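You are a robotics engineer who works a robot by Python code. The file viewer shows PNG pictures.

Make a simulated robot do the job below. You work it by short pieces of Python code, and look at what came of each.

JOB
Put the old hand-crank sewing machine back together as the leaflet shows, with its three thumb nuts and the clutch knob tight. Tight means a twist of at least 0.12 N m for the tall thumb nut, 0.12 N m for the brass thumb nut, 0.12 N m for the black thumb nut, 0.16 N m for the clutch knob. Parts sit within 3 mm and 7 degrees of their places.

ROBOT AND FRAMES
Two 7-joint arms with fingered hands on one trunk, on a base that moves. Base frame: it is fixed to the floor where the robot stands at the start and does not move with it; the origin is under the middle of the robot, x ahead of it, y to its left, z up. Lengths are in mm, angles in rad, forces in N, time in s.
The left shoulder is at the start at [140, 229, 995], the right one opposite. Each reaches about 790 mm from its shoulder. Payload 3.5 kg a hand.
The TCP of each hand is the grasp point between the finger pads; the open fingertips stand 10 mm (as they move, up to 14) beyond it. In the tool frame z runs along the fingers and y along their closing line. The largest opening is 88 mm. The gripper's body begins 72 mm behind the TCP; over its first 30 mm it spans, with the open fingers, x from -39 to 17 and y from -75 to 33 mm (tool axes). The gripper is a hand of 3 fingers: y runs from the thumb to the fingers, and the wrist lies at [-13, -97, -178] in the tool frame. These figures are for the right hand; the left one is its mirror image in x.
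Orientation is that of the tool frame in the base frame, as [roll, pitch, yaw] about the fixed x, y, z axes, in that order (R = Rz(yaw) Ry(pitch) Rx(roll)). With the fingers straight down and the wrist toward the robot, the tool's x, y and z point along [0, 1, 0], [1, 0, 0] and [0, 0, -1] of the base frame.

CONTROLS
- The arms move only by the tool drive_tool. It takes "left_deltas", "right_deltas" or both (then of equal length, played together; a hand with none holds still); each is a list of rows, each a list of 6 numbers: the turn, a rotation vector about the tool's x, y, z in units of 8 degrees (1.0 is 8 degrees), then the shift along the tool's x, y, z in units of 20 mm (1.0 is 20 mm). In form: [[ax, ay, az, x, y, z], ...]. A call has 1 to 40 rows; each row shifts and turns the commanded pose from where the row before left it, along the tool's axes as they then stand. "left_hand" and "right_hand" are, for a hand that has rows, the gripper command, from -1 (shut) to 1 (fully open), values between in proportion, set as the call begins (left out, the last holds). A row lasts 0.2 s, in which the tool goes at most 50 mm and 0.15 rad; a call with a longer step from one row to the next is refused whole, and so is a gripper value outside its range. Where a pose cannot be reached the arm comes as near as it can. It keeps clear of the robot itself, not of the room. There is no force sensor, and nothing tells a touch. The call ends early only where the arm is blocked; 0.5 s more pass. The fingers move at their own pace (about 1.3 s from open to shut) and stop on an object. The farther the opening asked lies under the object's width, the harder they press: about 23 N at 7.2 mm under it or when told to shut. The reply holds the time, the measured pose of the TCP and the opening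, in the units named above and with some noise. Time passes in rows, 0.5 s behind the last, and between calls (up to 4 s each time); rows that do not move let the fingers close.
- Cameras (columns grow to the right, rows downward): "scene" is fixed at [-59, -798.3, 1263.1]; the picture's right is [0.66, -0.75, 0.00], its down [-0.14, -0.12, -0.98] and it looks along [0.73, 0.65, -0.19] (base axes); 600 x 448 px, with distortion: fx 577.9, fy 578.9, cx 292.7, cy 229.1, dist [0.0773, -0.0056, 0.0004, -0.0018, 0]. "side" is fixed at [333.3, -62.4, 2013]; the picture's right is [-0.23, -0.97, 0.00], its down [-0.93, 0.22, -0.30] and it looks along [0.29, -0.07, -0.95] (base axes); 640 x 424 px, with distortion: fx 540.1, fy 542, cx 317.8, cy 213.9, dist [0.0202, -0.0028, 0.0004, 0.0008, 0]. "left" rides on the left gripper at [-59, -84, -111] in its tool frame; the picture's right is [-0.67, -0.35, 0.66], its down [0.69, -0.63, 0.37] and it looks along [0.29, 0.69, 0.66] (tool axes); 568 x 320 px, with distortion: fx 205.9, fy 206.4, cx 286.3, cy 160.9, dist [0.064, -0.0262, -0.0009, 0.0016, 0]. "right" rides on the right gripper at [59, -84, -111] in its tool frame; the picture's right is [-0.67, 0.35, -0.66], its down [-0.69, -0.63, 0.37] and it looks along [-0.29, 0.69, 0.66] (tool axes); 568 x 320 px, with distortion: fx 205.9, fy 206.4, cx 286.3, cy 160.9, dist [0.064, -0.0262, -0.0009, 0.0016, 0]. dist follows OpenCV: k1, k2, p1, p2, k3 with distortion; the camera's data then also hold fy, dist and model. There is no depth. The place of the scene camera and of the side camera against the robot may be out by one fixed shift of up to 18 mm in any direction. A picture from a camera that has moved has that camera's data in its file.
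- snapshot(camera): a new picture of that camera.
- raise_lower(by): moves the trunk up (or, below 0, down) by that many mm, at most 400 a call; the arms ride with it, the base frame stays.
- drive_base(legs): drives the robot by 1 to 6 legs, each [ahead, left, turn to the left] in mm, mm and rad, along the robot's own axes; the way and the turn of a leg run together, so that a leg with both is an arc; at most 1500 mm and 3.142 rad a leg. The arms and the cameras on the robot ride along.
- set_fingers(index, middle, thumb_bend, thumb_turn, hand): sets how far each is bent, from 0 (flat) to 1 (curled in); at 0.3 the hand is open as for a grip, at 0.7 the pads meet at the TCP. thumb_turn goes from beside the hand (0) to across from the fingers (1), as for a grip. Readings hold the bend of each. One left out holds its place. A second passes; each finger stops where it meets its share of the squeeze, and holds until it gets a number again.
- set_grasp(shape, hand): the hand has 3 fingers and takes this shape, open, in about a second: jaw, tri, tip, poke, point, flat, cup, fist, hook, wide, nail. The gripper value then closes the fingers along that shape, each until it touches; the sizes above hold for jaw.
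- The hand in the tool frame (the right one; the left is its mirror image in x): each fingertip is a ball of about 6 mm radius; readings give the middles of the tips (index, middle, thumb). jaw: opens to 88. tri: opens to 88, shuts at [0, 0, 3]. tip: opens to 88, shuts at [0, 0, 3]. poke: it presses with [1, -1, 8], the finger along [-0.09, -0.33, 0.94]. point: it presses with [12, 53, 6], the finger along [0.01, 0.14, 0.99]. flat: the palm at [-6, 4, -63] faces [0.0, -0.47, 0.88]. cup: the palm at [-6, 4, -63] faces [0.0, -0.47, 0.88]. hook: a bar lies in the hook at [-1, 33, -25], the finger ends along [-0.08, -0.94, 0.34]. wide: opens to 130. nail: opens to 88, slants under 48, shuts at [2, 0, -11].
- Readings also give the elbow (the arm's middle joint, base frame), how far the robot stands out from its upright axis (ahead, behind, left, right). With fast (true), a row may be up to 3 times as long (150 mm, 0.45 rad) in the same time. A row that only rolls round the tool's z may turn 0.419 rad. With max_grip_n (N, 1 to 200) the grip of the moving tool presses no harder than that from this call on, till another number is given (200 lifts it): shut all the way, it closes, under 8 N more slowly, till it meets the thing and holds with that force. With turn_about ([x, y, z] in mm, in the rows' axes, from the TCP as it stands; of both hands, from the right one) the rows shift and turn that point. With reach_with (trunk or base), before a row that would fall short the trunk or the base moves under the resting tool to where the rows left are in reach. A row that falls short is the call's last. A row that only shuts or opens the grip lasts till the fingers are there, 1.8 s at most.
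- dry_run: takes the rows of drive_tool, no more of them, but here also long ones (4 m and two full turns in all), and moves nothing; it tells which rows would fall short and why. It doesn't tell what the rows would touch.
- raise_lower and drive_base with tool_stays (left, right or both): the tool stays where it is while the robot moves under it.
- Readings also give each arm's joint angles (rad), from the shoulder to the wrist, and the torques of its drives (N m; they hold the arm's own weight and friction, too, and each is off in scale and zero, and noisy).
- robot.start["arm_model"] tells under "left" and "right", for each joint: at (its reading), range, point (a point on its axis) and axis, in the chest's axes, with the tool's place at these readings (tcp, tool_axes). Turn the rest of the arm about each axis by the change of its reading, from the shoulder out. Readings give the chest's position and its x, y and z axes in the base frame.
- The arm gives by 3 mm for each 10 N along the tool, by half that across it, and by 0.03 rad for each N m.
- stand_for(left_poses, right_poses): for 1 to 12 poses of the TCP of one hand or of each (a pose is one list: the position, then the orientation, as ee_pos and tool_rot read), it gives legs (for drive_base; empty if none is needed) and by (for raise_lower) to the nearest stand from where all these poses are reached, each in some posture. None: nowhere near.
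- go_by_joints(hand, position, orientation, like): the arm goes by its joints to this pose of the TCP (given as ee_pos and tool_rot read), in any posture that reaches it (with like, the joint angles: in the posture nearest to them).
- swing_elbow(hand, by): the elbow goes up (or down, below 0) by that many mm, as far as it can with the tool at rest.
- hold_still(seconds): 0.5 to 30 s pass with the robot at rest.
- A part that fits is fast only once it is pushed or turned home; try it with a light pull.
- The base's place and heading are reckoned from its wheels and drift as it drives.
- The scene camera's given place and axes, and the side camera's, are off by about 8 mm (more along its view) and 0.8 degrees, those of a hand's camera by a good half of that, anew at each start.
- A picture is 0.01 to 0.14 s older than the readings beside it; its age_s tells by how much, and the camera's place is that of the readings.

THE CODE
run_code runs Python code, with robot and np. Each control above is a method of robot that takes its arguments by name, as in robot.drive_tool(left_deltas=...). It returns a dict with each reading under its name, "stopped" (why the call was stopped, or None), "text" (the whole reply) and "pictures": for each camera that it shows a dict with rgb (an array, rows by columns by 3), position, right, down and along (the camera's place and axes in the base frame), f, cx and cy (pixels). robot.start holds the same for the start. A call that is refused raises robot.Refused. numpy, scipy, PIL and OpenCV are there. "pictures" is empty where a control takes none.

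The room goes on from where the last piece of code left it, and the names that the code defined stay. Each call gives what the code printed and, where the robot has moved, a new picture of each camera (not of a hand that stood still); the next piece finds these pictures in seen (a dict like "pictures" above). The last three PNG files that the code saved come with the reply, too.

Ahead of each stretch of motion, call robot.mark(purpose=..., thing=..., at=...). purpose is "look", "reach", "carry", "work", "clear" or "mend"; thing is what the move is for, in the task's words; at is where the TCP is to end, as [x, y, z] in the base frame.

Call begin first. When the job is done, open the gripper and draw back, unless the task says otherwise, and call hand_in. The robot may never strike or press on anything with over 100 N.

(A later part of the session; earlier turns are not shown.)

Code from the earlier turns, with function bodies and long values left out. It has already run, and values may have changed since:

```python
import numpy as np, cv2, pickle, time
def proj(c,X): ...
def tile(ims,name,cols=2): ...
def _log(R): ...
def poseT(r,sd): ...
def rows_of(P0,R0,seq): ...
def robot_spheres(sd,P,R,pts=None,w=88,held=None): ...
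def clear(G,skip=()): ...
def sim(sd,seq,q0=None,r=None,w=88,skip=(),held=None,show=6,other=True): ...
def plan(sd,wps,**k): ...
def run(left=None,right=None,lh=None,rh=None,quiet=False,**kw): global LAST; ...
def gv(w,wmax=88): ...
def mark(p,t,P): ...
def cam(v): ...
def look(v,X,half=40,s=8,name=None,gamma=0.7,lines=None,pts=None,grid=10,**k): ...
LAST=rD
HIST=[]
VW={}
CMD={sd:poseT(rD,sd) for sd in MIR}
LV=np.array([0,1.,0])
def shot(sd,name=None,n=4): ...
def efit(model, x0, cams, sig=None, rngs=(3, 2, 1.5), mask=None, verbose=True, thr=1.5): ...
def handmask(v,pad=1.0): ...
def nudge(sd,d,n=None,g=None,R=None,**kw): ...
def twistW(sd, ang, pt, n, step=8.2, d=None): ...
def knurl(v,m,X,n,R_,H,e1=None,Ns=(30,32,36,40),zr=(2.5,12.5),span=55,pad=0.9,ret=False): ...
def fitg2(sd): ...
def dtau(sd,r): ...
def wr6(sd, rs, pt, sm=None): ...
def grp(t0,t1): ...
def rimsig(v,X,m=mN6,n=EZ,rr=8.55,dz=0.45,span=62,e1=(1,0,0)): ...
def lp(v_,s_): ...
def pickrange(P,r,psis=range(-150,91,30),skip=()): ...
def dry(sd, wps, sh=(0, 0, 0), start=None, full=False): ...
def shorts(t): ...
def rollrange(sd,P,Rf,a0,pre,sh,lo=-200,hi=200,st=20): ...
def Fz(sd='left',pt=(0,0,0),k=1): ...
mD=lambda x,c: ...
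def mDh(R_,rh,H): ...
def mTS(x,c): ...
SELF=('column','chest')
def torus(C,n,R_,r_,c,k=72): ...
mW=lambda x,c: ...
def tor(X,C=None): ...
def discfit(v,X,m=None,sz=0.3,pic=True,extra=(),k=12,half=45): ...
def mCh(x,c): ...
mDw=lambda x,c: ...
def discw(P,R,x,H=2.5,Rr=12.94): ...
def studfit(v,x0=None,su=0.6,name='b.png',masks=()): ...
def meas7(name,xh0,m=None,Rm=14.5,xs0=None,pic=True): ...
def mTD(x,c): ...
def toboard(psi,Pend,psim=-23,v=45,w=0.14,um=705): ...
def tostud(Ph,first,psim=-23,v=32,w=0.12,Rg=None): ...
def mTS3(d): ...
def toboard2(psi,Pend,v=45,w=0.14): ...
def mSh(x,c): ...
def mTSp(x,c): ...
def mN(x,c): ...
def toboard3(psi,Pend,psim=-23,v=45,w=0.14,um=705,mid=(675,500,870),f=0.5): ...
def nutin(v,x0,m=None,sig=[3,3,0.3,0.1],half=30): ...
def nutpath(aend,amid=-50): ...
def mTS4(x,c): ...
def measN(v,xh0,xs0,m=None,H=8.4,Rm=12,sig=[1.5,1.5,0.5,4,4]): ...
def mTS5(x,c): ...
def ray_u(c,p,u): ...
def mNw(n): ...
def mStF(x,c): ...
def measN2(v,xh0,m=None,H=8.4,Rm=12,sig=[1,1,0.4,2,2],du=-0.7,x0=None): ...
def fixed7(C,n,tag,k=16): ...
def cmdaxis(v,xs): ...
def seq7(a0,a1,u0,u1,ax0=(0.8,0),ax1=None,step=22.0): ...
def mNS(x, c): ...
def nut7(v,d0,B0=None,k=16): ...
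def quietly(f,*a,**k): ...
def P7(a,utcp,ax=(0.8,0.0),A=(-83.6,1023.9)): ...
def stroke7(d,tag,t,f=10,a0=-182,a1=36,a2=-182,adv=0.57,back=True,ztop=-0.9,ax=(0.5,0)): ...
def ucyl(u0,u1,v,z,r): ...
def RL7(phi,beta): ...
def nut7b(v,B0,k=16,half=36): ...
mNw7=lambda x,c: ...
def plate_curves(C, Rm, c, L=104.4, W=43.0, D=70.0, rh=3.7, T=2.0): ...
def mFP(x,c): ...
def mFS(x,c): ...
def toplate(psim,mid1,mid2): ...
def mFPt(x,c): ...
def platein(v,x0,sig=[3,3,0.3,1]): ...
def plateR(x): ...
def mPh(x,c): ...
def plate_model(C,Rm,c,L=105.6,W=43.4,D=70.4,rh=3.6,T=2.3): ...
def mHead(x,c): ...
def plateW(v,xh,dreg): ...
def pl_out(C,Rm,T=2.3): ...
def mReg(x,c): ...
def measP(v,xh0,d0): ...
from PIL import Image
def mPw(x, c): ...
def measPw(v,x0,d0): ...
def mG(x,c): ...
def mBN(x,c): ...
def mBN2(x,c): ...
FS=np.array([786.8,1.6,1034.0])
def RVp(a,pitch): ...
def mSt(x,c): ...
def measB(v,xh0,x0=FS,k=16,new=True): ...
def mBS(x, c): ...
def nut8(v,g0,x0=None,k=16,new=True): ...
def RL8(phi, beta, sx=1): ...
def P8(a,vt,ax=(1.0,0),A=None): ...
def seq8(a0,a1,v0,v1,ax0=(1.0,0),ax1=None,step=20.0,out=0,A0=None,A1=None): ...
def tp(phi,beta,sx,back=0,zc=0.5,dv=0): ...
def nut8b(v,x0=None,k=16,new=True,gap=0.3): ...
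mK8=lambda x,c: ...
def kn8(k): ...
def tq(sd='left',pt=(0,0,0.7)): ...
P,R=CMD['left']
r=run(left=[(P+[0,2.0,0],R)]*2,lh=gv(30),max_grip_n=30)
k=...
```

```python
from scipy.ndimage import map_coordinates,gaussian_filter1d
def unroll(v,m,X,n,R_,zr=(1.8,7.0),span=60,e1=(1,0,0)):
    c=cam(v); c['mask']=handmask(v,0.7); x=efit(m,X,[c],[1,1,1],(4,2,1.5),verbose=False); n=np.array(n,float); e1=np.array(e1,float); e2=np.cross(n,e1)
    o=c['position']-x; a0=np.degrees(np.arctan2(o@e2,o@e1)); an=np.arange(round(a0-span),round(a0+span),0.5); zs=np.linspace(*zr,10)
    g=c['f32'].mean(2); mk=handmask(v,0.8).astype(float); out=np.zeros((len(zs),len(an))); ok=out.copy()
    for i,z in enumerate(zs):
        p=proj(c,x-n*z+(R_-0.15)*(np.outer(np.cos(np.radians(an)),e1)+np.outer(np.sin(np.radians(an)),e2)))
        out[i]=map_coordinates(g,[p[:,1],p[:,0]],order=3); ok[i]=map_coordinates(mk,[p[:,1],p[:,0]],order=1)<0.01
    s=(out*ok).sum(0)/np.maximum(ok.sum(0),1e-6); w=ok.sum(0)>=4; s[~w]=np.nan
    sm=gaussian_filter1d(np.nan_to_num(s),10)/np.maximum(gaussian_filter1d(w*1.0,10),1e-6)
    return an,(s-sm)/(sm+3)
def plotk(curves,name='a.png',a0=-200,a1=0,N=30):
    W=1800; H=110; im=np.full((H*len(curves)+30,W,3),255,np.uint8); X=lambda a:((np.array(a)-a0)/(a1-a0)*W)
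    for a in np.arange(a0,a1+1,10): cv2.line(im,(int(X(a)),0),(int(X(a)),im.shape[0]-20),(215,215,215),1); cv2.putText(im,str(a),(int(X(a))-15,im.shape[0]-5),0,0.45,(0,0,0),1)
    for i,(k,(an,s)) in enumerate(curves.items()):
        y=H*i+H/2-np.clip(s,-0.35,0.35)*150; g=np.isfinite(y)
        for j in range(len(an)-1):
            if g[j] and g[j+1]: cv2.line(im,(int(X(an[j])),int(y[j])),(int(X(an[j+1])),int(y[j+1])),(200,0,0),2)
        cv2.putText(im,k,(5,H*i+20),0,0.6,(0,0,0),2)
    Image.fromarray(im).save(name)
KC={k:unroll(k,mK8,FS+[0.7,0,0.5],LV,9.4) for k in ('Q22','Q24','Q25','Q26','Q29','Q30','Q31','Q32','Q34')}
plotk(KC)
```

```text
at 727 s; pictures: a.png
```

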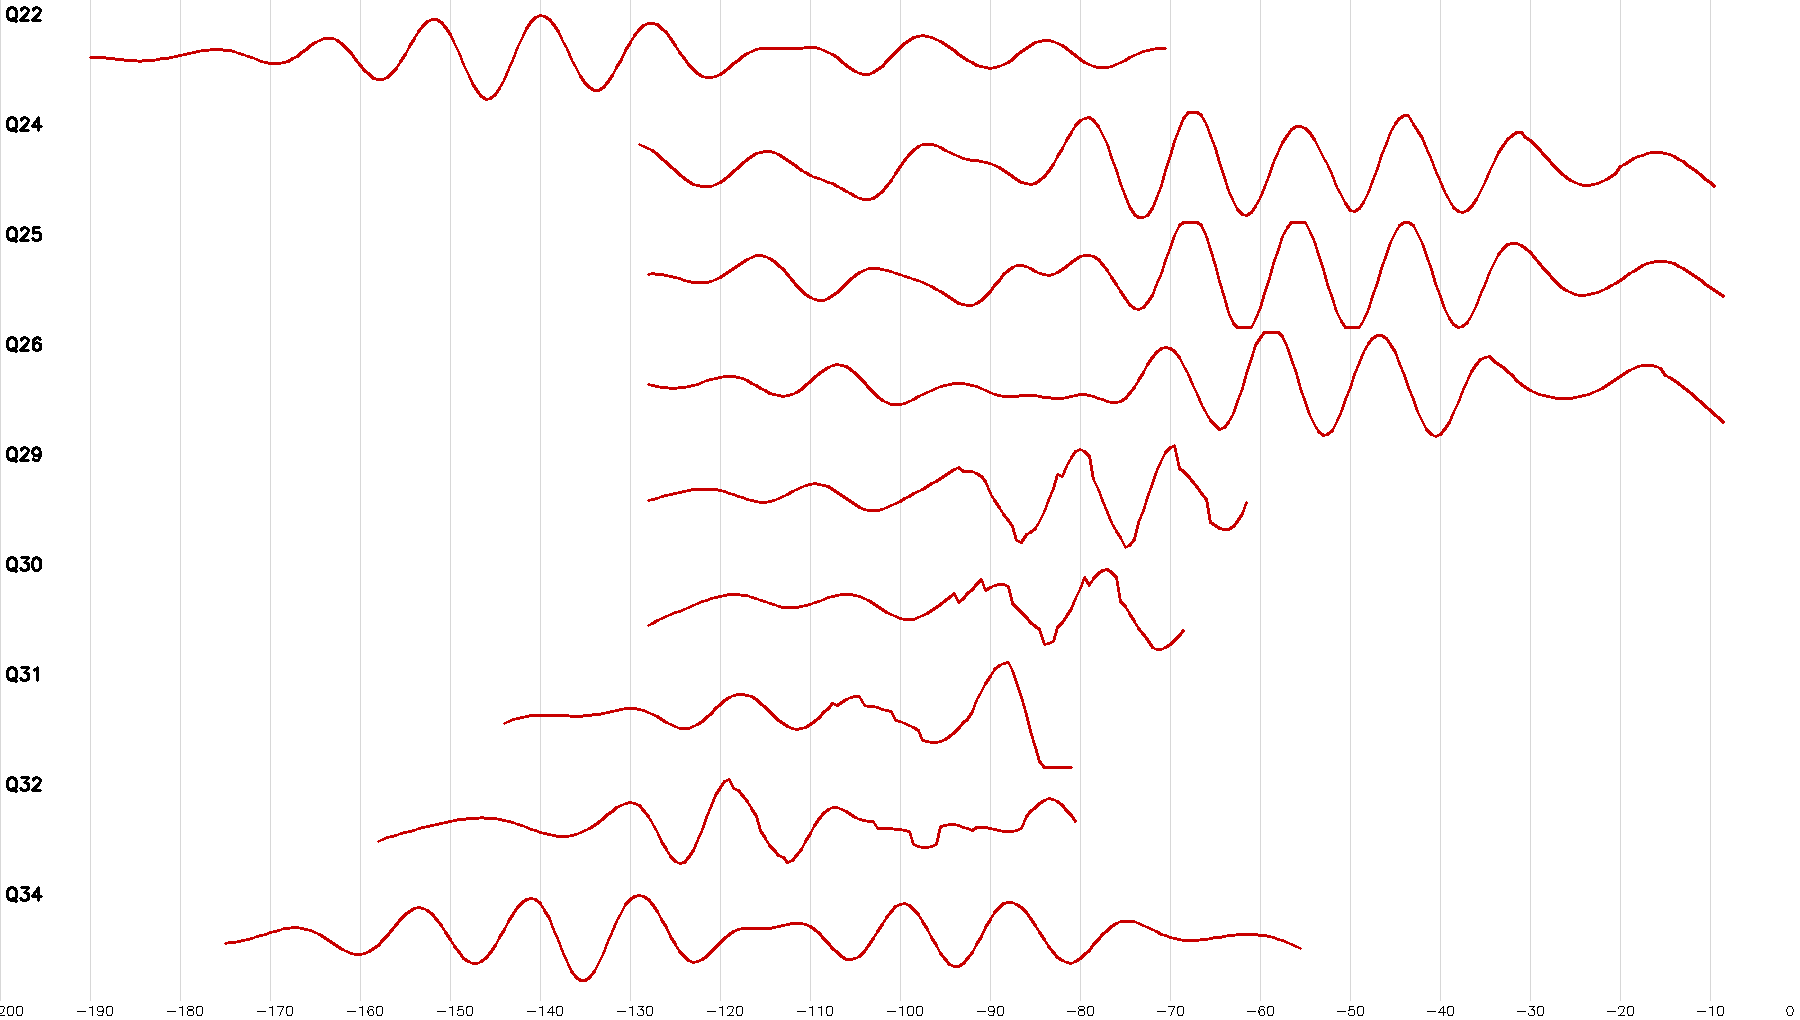

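```python
for be in (10,13,16,19):
    out=[]
    for ph in (90,80,70,60,50,40,20,0,-20):
        P,R=tp(ph,be,1,zc=1.5,dv=-0.3); cl=clear(robot_spheres('left',P,R,None,17),tuple(SELF)+('fstud',)); out.append((ph,round(cl[('fingers','fplate')],1),round(cl[('fingers','head')],1),round(min(v for k,v in cl.items() if k[1] not in('fplate','head')))))
    print(be,out)
for i in range(338,352): 
    h=HIST[i]; P,R=poseT(h,'left'); print(i,h['clock'],h['left_shape'],h['left_width'],P.round(1),np.degrees(_log(R@poseT(HIST[345],'left')[1].T)).round(1),h['left_joint torques'][4:])
```

```text
10 [(90, -0.6, 2.6, 19), (80, -0.6, 1.3, 22), (70, -0.6, -1.3, 22), (60, -1.2, -3.8, 22), (50, -1.0, -2.9, 22), (40, -0.6, -2.8, 22), (20, -0.6, -1.7, 22), (0, -0.6, -2.5, 23), (-20, -2.7, -6.0, 23)]
13 [(90, -0.3, 2.9, 21), (80, -0.3, 2.5, 22), (70, -0.3, 0.1, 22), (60, -0.4, -2.0, 22), (50, -0.3, -1.2, 22), (40, -0.3, -1.1, 22), (20, -0.3, -0.2, 22), (0, -0.3, -0.9, 22), (-20, -1.8, -3.8, 22)]
16 [(90, 0.0, 3.2, 22), (80, 0.0, 3.2, 22), (70, 0.0, 1.6, 22), (60, 0.0, -0.1, 22), (50, 0.0, 0.4, 22), (40, 0.0, 0.5, 22), (20, 0.1, 1.3, 22), (0, 0.0, 0.8, 22), (-20, -0.7, -1.7, 22)]
19 [(90, 0.3, 3.5, 22), (80, 0.3, 3.5, 22), (70, 0.3, 3.1, 22), (60, 0.3, 1.7, 22), (50, 0.3, 2.1, 22), (40, 0.3, 2.2, 22), (20, 0.4, 2.8, 22), (0, 0.3, 2.4, 22), (-20, 0.3, 0.4, 22)]
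338 594.4 jaw 15.7 [ 728.3  -85.1 1024.1] [-71.1 -43.   54.8] [-0.19, -0.2, -0.05]
339 597.1 jaw 7.8 [ 729.2  -79.6 1024.1] [119.3 -44.5 -68.8] [-1.49, -0.87, -0.44]
340 600.9 jaw 30.4 [ 728.1  -85.2 1024.1] [-71.1 -42.8  54.8] [-0.35, -0.24, -0.05]
341 602.6 jaw 30.4 [ 701.9  -84.4 1021.9] [-43.3 -54.1  39. ] [-0.53, -0.31, 0.01]
342 603.5 tip 82.3 [ 701.8  -84.7 1021.6] [-43.3 -53.9  38.9] [-0.43, -0.23, 0.02]
343 606.7 tip 32.2 [ 724.8  -82.4 1038.3] [-0.1 -0.1 -0. ] [-0.27, 0.2, 0.03]
344 607.8 tip 32.2 [ 731.4  -85.8 1023.1] [-0.1 -0.1 -0. ] [-0.18, 0.26, -0.04]
345 610.5 tip 14.2 [ 730.6  -85.9 1021.9] [0. 0. 0.] [-0.87, 0.68, -0.01]
346 611.4 tip 14.2 [ 730.7  -85.8 1021.8] [15.5 -0.  -0.2] [-0.54, 0.26, -0.08]
347 612.1 tip 13.3 [ 733.7  -83.1 1020.9] [31.8  0.  -0.2] [-0.92, 0.67, -0.05]
348 612.7 tip 12.8 [ 733.6  -82.5 1021.4] [37.9  0.1  0. ] [-0.67, 0.01, -0.06]
349 614.8 tip 37.9 [ 730.9  -85.9 1025.2] [37.9 -0.   0.2] [-0.18, 0.02, -0.04]
350 615.9 tip 37.9 [ 716.2  -97.6 1050.3] [38.  -0.1  0.1] [-0.12, -0.02, -0.04]
351 619.6 tip 37.9 [795.6 456.9 833. ] [-10.4  28.6  85.7] [-0.15, 0.1, 0.02]
at 727 s; pictures: none, as the robot has not moved
```

```python
P,R=CMD['left']; Cc=P+R@np.array([-0.03,1.58,1.98]); print(Cc)
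Cc=np.array([789.4,Cc[1],1034.8])
def tq8(ph,be,dv,pt=(-0.2,-0.3,1.6)): R=RL8(ph,be,1); return Cc+[0,dv,0]-R@np.array(pt),R
s_=plan('left',[tq8(40,21,2.0),tq8(66,19,2.0),tq8(86,17,0.5)],v=10,w=0.14)
q,wo,Q=sim('left',s_,w=31,skip=tuple(SELF)+('fstud','fplate'),show=6); print(robot.dry_run(left_deltas=rows_of(*CMD['left'],s_))['text'].split('\n')[0])
r=run(left=s_,lh=gv(27),max_grip_n=30); print(Fz(),r['left_fingertips'])
x8,t8=nut8b('Q35',k=32)
```

```text
[ 790.91    1.62 1032.97]
left 10 rows ikerr 0.1 q [ 1.76  0.39 -1.45  0.89 -1.48  2.1   0.06] elbow [ 666.  240. 1230.] | tips/head 6@9, fingers/head 7@9, tips/topstud 26@0, fingers/nut6 27@9, fingers/topstud 28@0, palm/head 30@3
every row is in reach
NOTE ["left joints allow a turn about the tool's z of: [6.283, -1.92]"]
left P [ 784.3    3.5 1036.4] err [-4.7  1.1  0. ] rot [ 0.2 -0.2 -0.5] w 23.7 q [ 1.75  0.42 -1.42  0.98 -1.5   2.07  0.12] elb [ 670.  249. 1228.] stop None
[-0.1  0.2  0.1] [[-0.5, 19.1, 4.1], [6.6, -3.1, -39.6], [0.3, -20.3, 3.4]]
Q35 ee-cmd [-4.7  1.1  0. ] cam-cmd [-3.2  1.  -0.5] rot [ 0.21 -0.23 -0.63]
fit [ 787.43    2.96 1035.09    9.06] +- [0.24 0.32 0.53 0.21] n 179 med px 0.28
ball centre over plate 9.07 axis point (6.7 high) in tool [ 2.1  -2.37  1.88] [[-0.5, 19.1, 4.1], [6.6, -3.1, -39.6], [0.3, -20.3, 3.4]]
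at 730 s; pictures: scene, left, side, a.png
```

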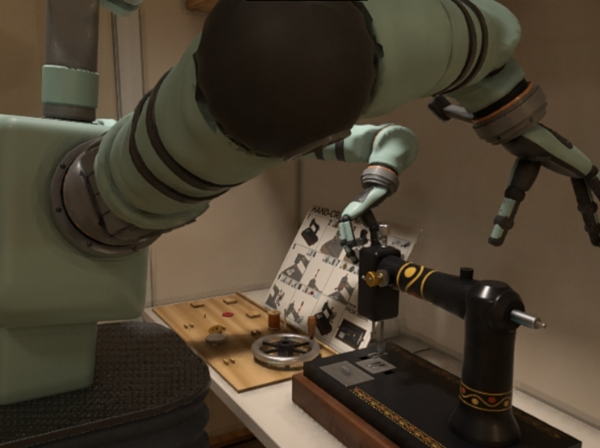

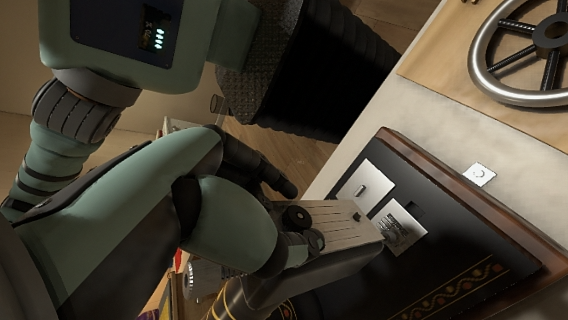

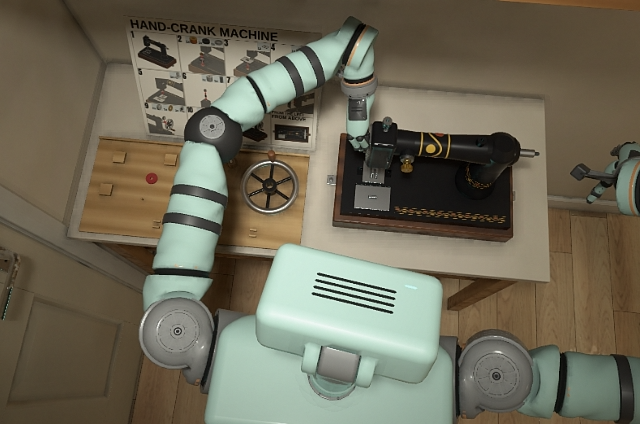

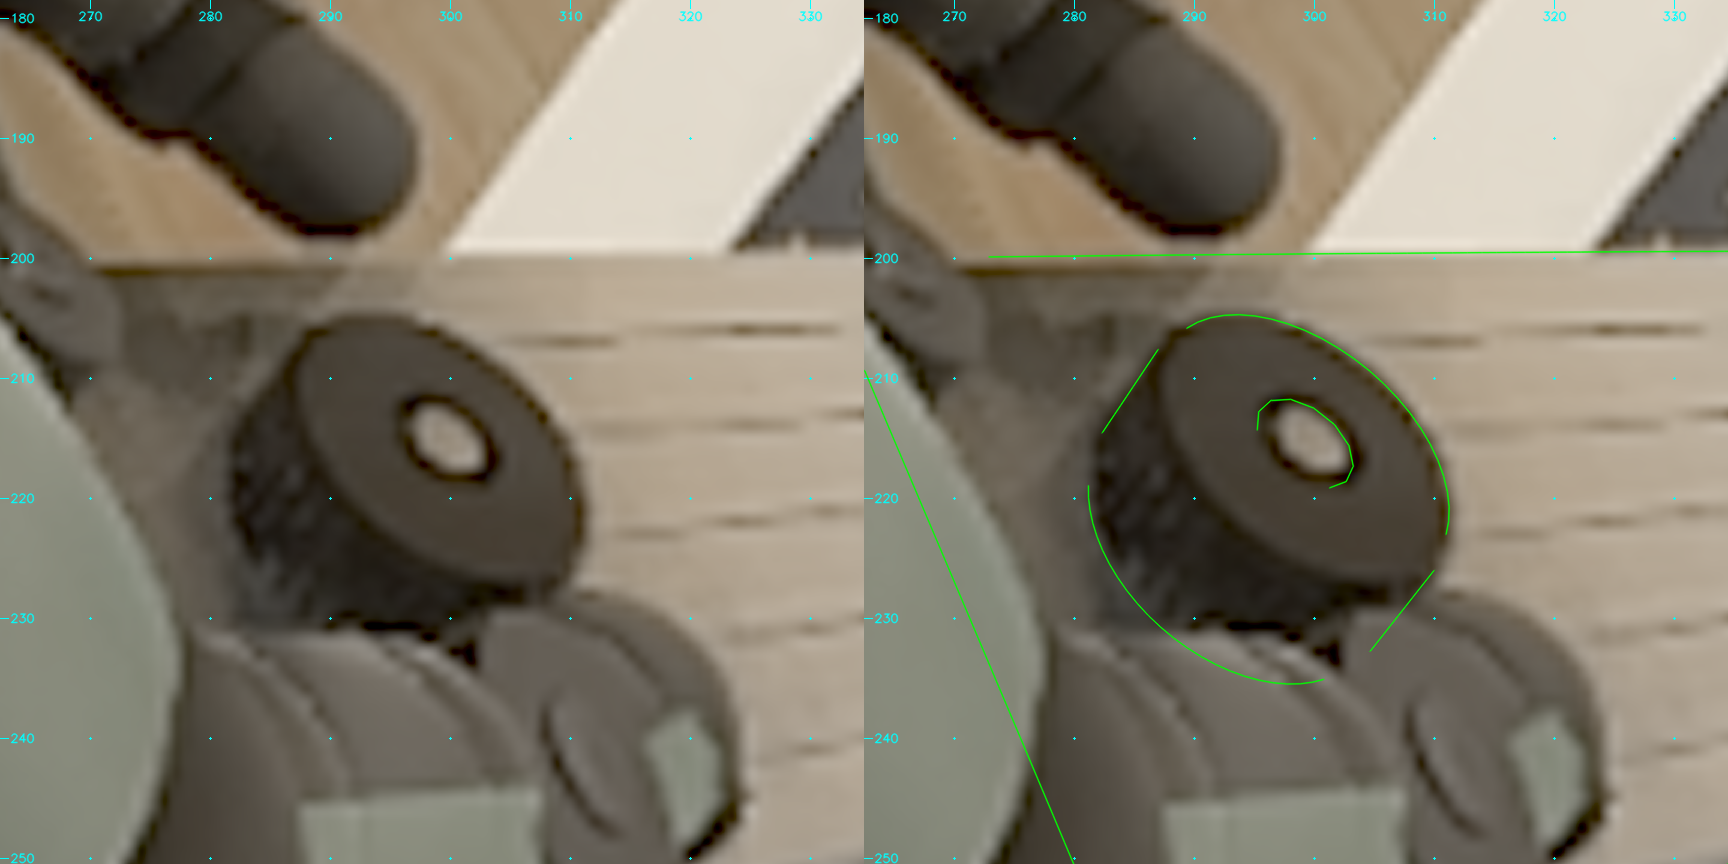

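```python
R=CMD['left'][1]
r=nudge('left',np.array([0,-2.8,0])+R@np.array([0,-2.0,-0.4]),n=1); print(Fz(),r['left_fingertips'])
x8,t8=nut8b('Q36',x8[:3],k=32)
```

```text
NOTE ["left joints allow a turn about the tool's z of: [6.283, -1.92]"]
left P [ 786.5    0.2 1037.9] err [-4.5  0.4  1. ] rot [ 0.2 -0.2 -0.4] w 23.8 q [ 1.76  0.41 -1.42  0.94 -1.5   2.08  0.1 ] elb [ 667.  245. 1227.] stop None
[-0.   0.5  0.2] [[-0.5, 19.1, 4.1], [6.6, -3.1, -39.6], [-1.7, -19.9, 3.1]]
Q36 ee-cmd [-4.5  0.4  1. ] cam-cmd [-2.3 -0.4  1.4] rot [ 0.16 -0.15 -0.53]
fit [ 787.91    2.19 1034.72    8.94] +- [0.27 0.34 0.45 0.2 ] n 188 med px 0.32
ball centre over plate 6.12 axis point (6.7 high) in tool [-1.23 -0.08  3.18] [[-0.5, 19.1, 4.1], [6.6, -3.1, -39.6], [-1.7, -19.9, 3.1]]
at 731 s; pictures: scene, left, side, a.png
```

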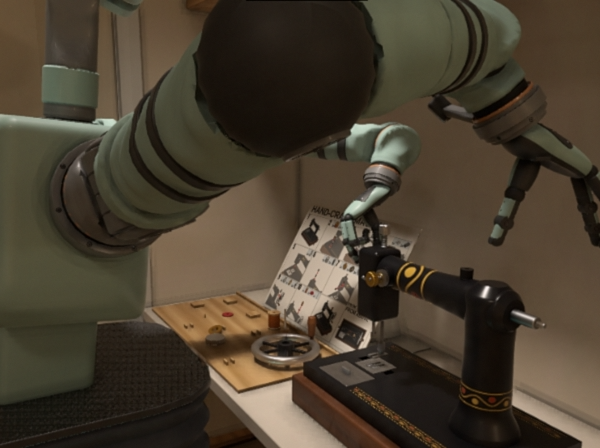

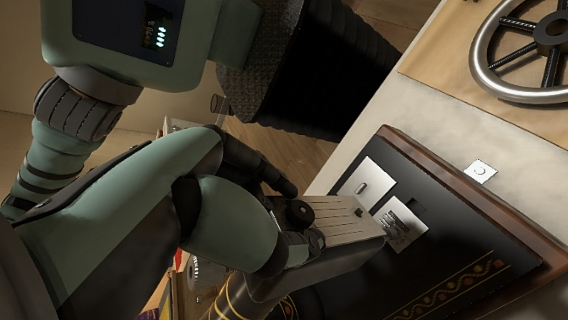

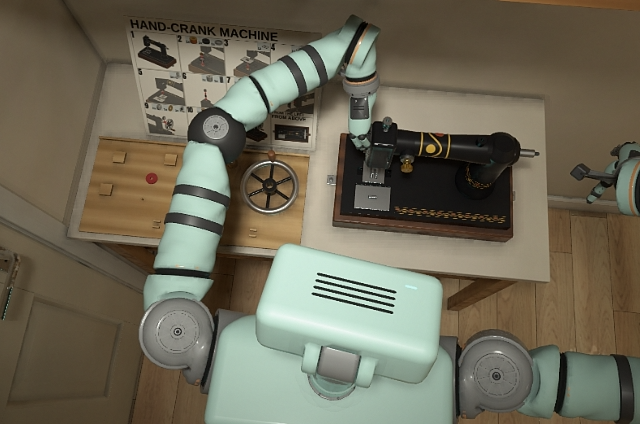

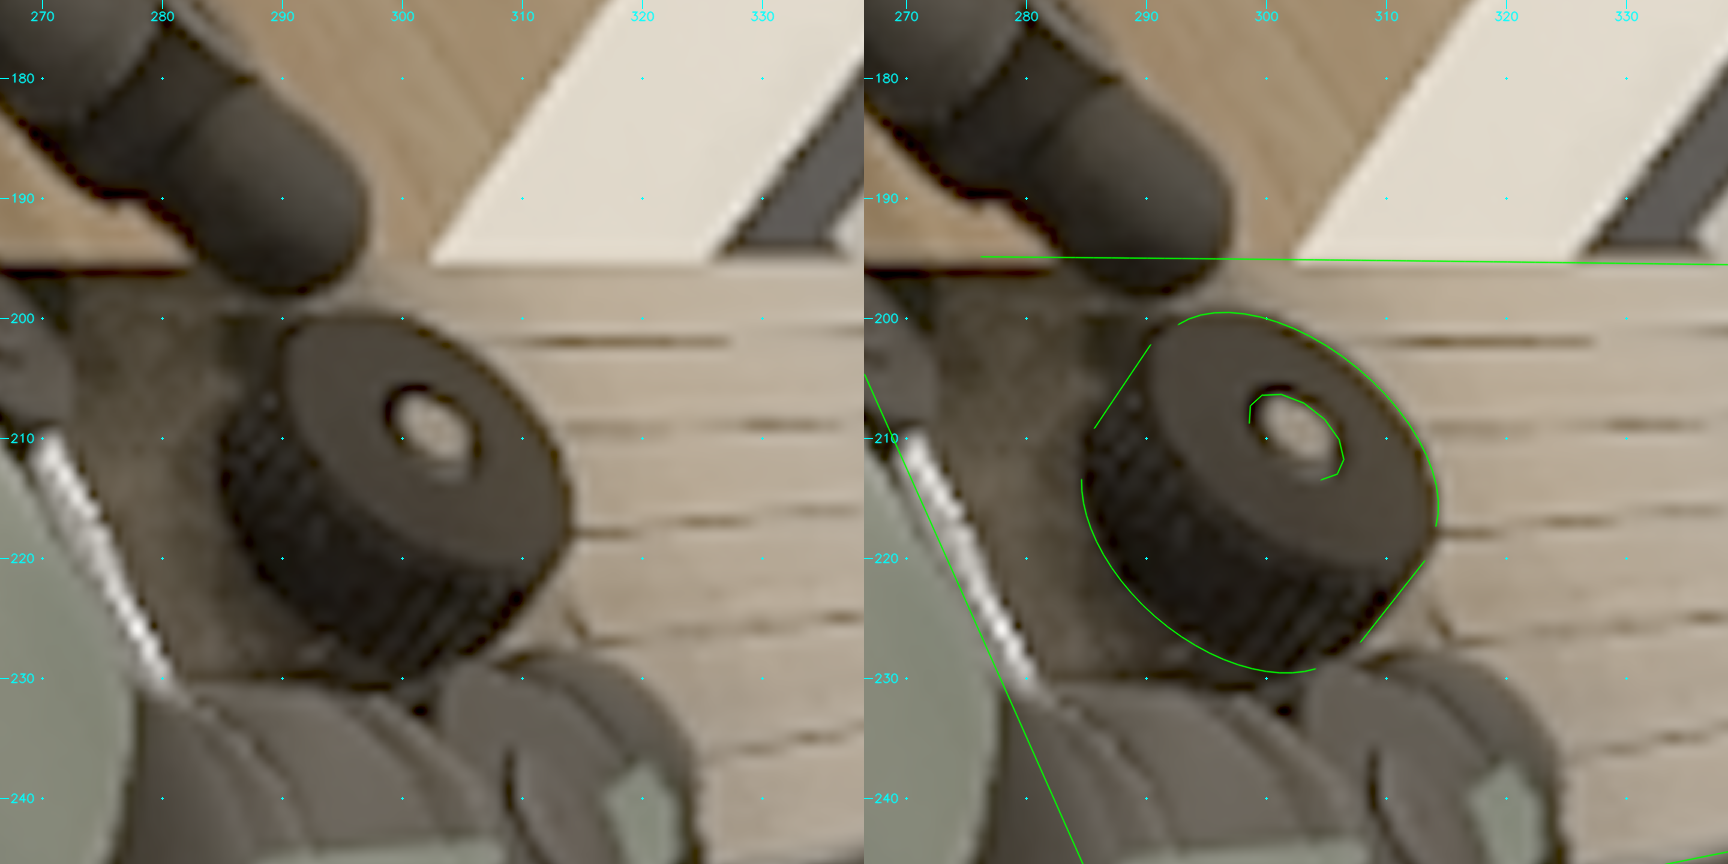

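```python
P,R=CMD['left']; rad=np.array([-np.cos(np.radians(86)),0,np.sin(np.radians(86))]); mark('work','black thumb nut',P-rad*1.3)
r=nudge('left',-rad*1.3+[0,0.2,0],n=1,quiet=True); print(Fz(),r['left_fingertips'])
r=run(left=[CMD['left']]*7,lh=-1,max_grip_n=200); print(Fz(),r['left_fingertips'],r['left_width'],r['left_bend'])
x8,t8=nut8b('Q37',x8[:3],k=32)
```

```text
NOTE ["left joints allow a turn about the tool's z of: [6.283, -1.92]"]
[0.3 0.2 0.4] [[-0.5, 19.1, 4.1], [6.6, -3.1, -39.6], [0.3, -19.9, 3.0]]
NOTE ["left joints allow a turn about the tool's z of: [6.283, -1.92]"]
left P [ 787.7    0.3 1034.7] err [-3.3  0.4 -0.9] rot [ 0.2 -0.3 -0.6] w 10.9 q [ 1.75  0.41 -1.42  0.95 -1.5   2.08  0.1 ] elb [ 669.  248. 1231.] stop None
[-0.8 -0.2 -0.9] [[-0.4, 12.2, 3.8], [7.3, -2.2, -49.3], [0.8, -12.6, 1.7]] 10.9 [0.63, 1.0, 0.63, 1.0]
Q37 ee-cmd [-3.3  0.4 -0.9] cam-cmd [-3.9  0.8 -0.2] rot [ 0.3  -0.16 -0.56]
fit [ 788.15    3.24 1034.77    8.87] +- [0.26 0.33 0.5  0.22] n 163 med px 0.35
ball centre over plate 5.85 axis point (6.7 high) in tool [-0.53 -0.66  0.17] [[-0.4, 12.2, 3.8], [7.3, -2.2, -49.3], [0.8, -12.6, 1.7]]
at 734 s; pictures: scene, left, side, a.png
```

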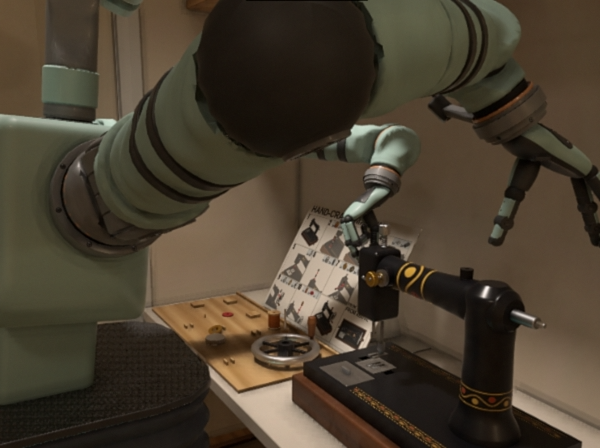

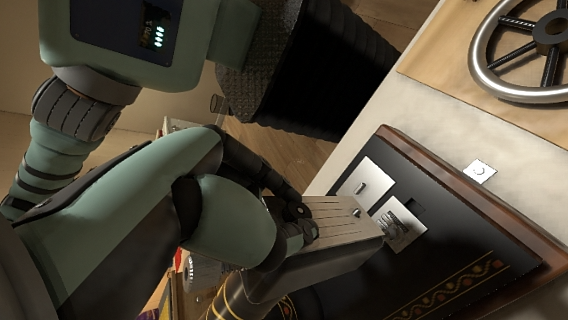

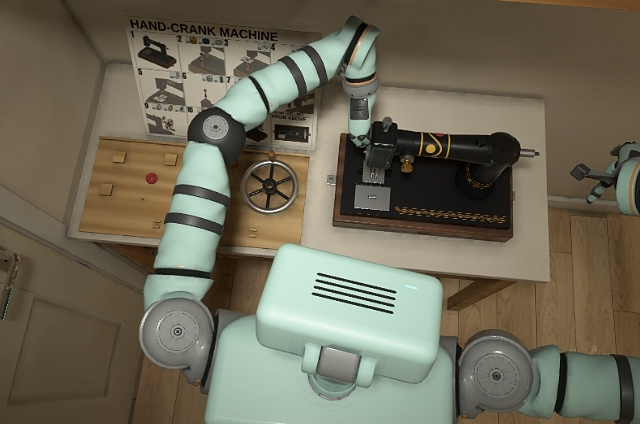

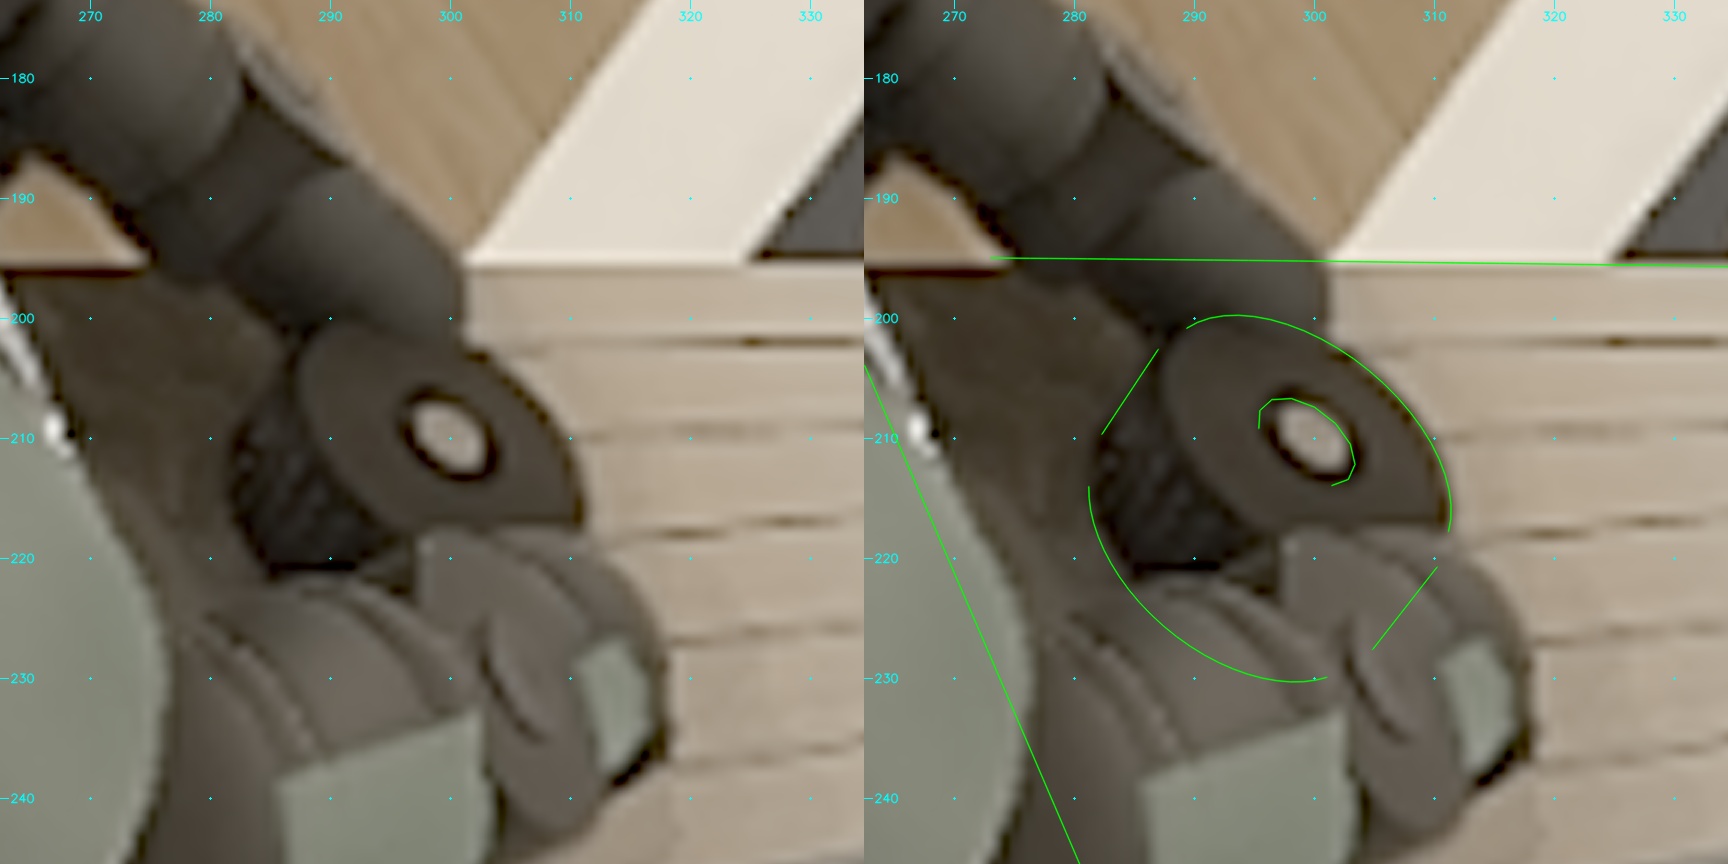

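```python
pt=(-0.5,-0.5,0.3)
for i,(ang,d) in enumerate(((14,np.array([0,-2.0,0])+rad*1.0),(14,np.array([0,-0.5,0])))):
    k='Q%d'%(38+i); r=twistW('left',ang,pt,(0,-1,0),d=d); x8,t8=nut8b(k,x8[:3],k=32); print(k,r['left_width'],r['left_bend'],Fz(),r['left_joint torques'][4:])
    if abs(r['left_fingertips'][0][1]-r['left_fingertips'][2][1])<20: break
tile([look(cam(k),FS,28,13,None,0.5) for k in ('Q37','Q38','Q39') if k in VW],'b.png',2)
```

```text
NOTE ["left joints allow a turn about the tool's z of: [3.142, -2.269]"]
Q38 ee-cmd [-4.   1.7  0.1] cam-cmd [-4.   0.6 -0.1] rot [ 0.41  0.35 -0.38]
fit [ 788.31    3.37 1036.62    8.83] +- [0.16 0.42 0.54 0.22] n 163 med px 0.39
ball centre over plate 4.28 axis point (6.7 high) in tool [-1.99 -1.36 -0.33] [[-0.4, 12.2, 3.8], [7.3, -2.2, -49.3], [-0.4, -13.1, 1.6]]
Q38 10.8 [0.63, 1.0, 0.63, 1.0] [-5.6  3.1 -3.5] [-0.3, -1.06, -0.18]
NOTE ["left joints allow a turn about the tool's z of: [2.793, -2.094]"]
Q39 ee-cmd [-3.7  1.2 -0.7] cam-cmd [-3.   0.9 -1.1] rot [ 0.37  0.35 -0.7 ]
fit [ 789.17    2.71 1036.35    8.84] +- [0.07 0.25 0.46 0.21] n 164 med px 0.12
ball centre over plate 4.33 axis point (6.7 high) in tool [-1.88 -1.91 -0.52] [[-0.8, 12.9, 3.3], [7.3, -2.2, -49.3], [-2.2, -14.0, 1.9]]
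Q39 9.9 [0.63, 1.0, 0.63, 1.0] [-3.9  4.4 -6.6] [-0.42, -1.35, -0.22]
at 735 s; pictures: scene, left, side, a.png, b.png
```

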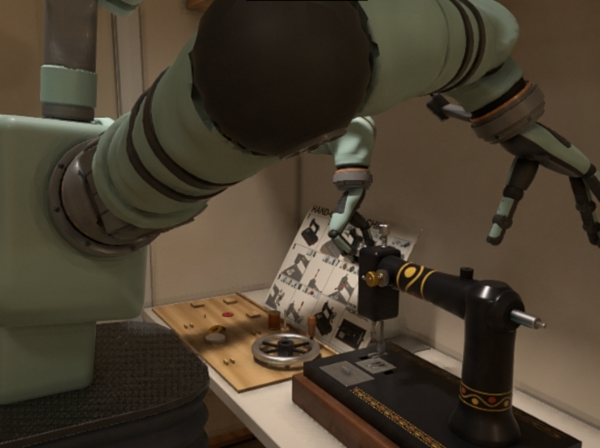

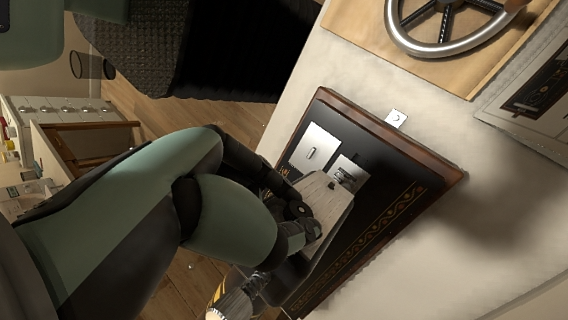

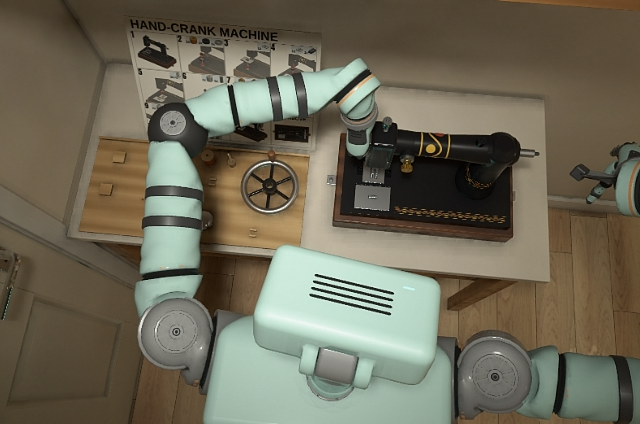

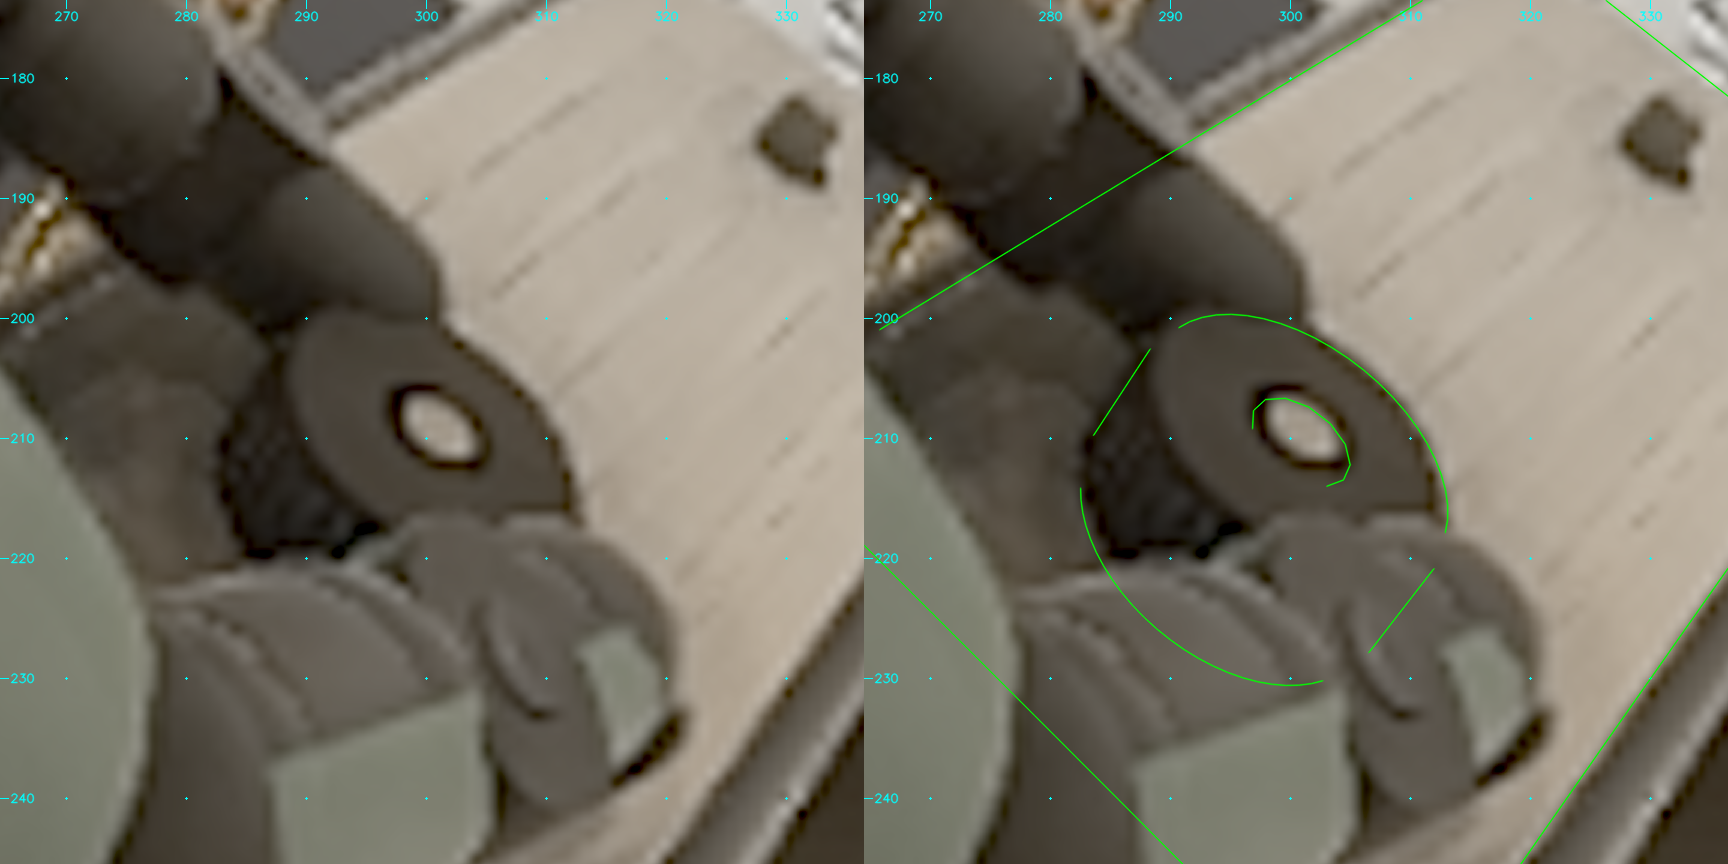

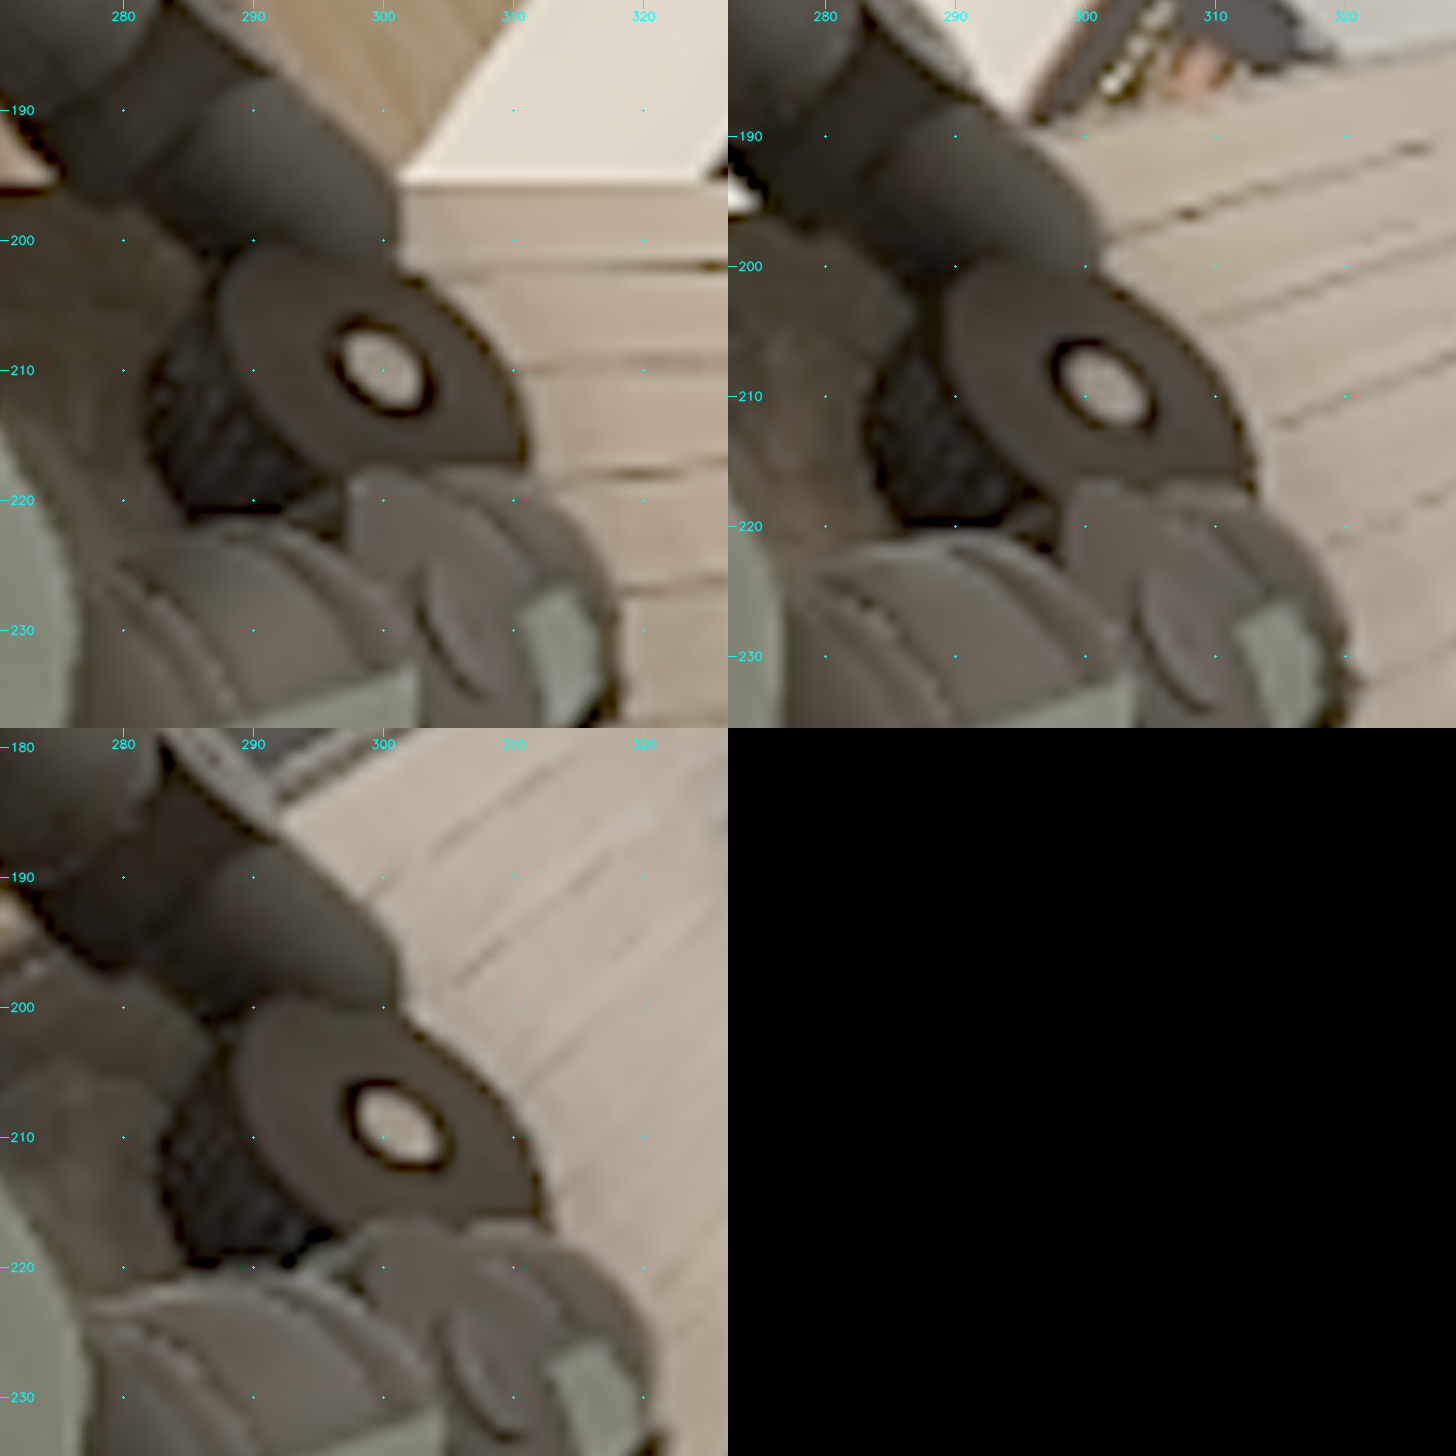

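```python
def unroll2(v,X,span=70):
    # as unroll, but the nut's place from the joint fit and a tight hand mask
    c=cam(v); c['mask']=handmask(v,0.7); x=efit(mK8,X,[c],[1,1,1],(4,2,1.5),verbose=False); n=LV; e1=np.array([1.,0,0]); e2=np.cross(n,e1)
    o=c['position']-x; a0=np.degrees(np.arctan2(o@e2,o@e1)); an=np.arange(round(a0-span),round(a0+span),0.25); zs=np.linspace(0.3,8.4,40)
    g=c['f32'].mean(2); out=np.zeros((len(zs),len(an)))
    for i,z in enumerate(zs):
        p=proj(c,x-n*z+9.25*(np.outer(np.cos(np.radians(an)),e1)+np.outer(np.sin(np.radians(an)),e2))); out[i]=map_coordinates(g,[p[:,1],p[:,0]],order=3)
    return an,out
def strips(keys,a0=-180,a1=0,name='a.png',X=None,fn=None):
    rows=[]
    for k in keys:
        an,o=(fn or unroll2)(k,FS+[0.7,0,0.5] if X is None else X); sm=gaussian_filter1d(o,24,axis=1); s=(o-sm)/(sm+2); s=gaussian_filter1d(s,3,axis=0)
        row=np.full((40,int((a1-a0)*4)),0.0); i0=int((an[0]-a0)*4); sl=slice(max(i0,0),min(i0+len(an),row.shape[1])); row[:,sl]=s[:,sl.start-i0:sl.stop-i0]
        im=cv2.resize(np.clip(128+row*500,0,255).astype(np.uint8),(1800,130),interpolation=cv2.INTER_CUBIC); im=np.dstack([im]*3).copy()
        for a in np.arange(a0,a1+1,12): x=int((a-a0)/(a1-a0)*1800); cv2.line(im,(x,0),(x,10),(255,0,0),2); cv2.line(im,(x,120),(x,130),(255,0,0),2)
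        cv2.putText(im,k,(5,40),0,0.8,(255,255,0),2); rows.append(im)
    Image.fromarray(np.vstack(rows)).save(name)
strips(('Q22','Q25','Q30','Q31','Q32','Q34','Q35','Q36','Q37','Q38','Q39'))
```

```text
at 735 s; pictures: a.png
```

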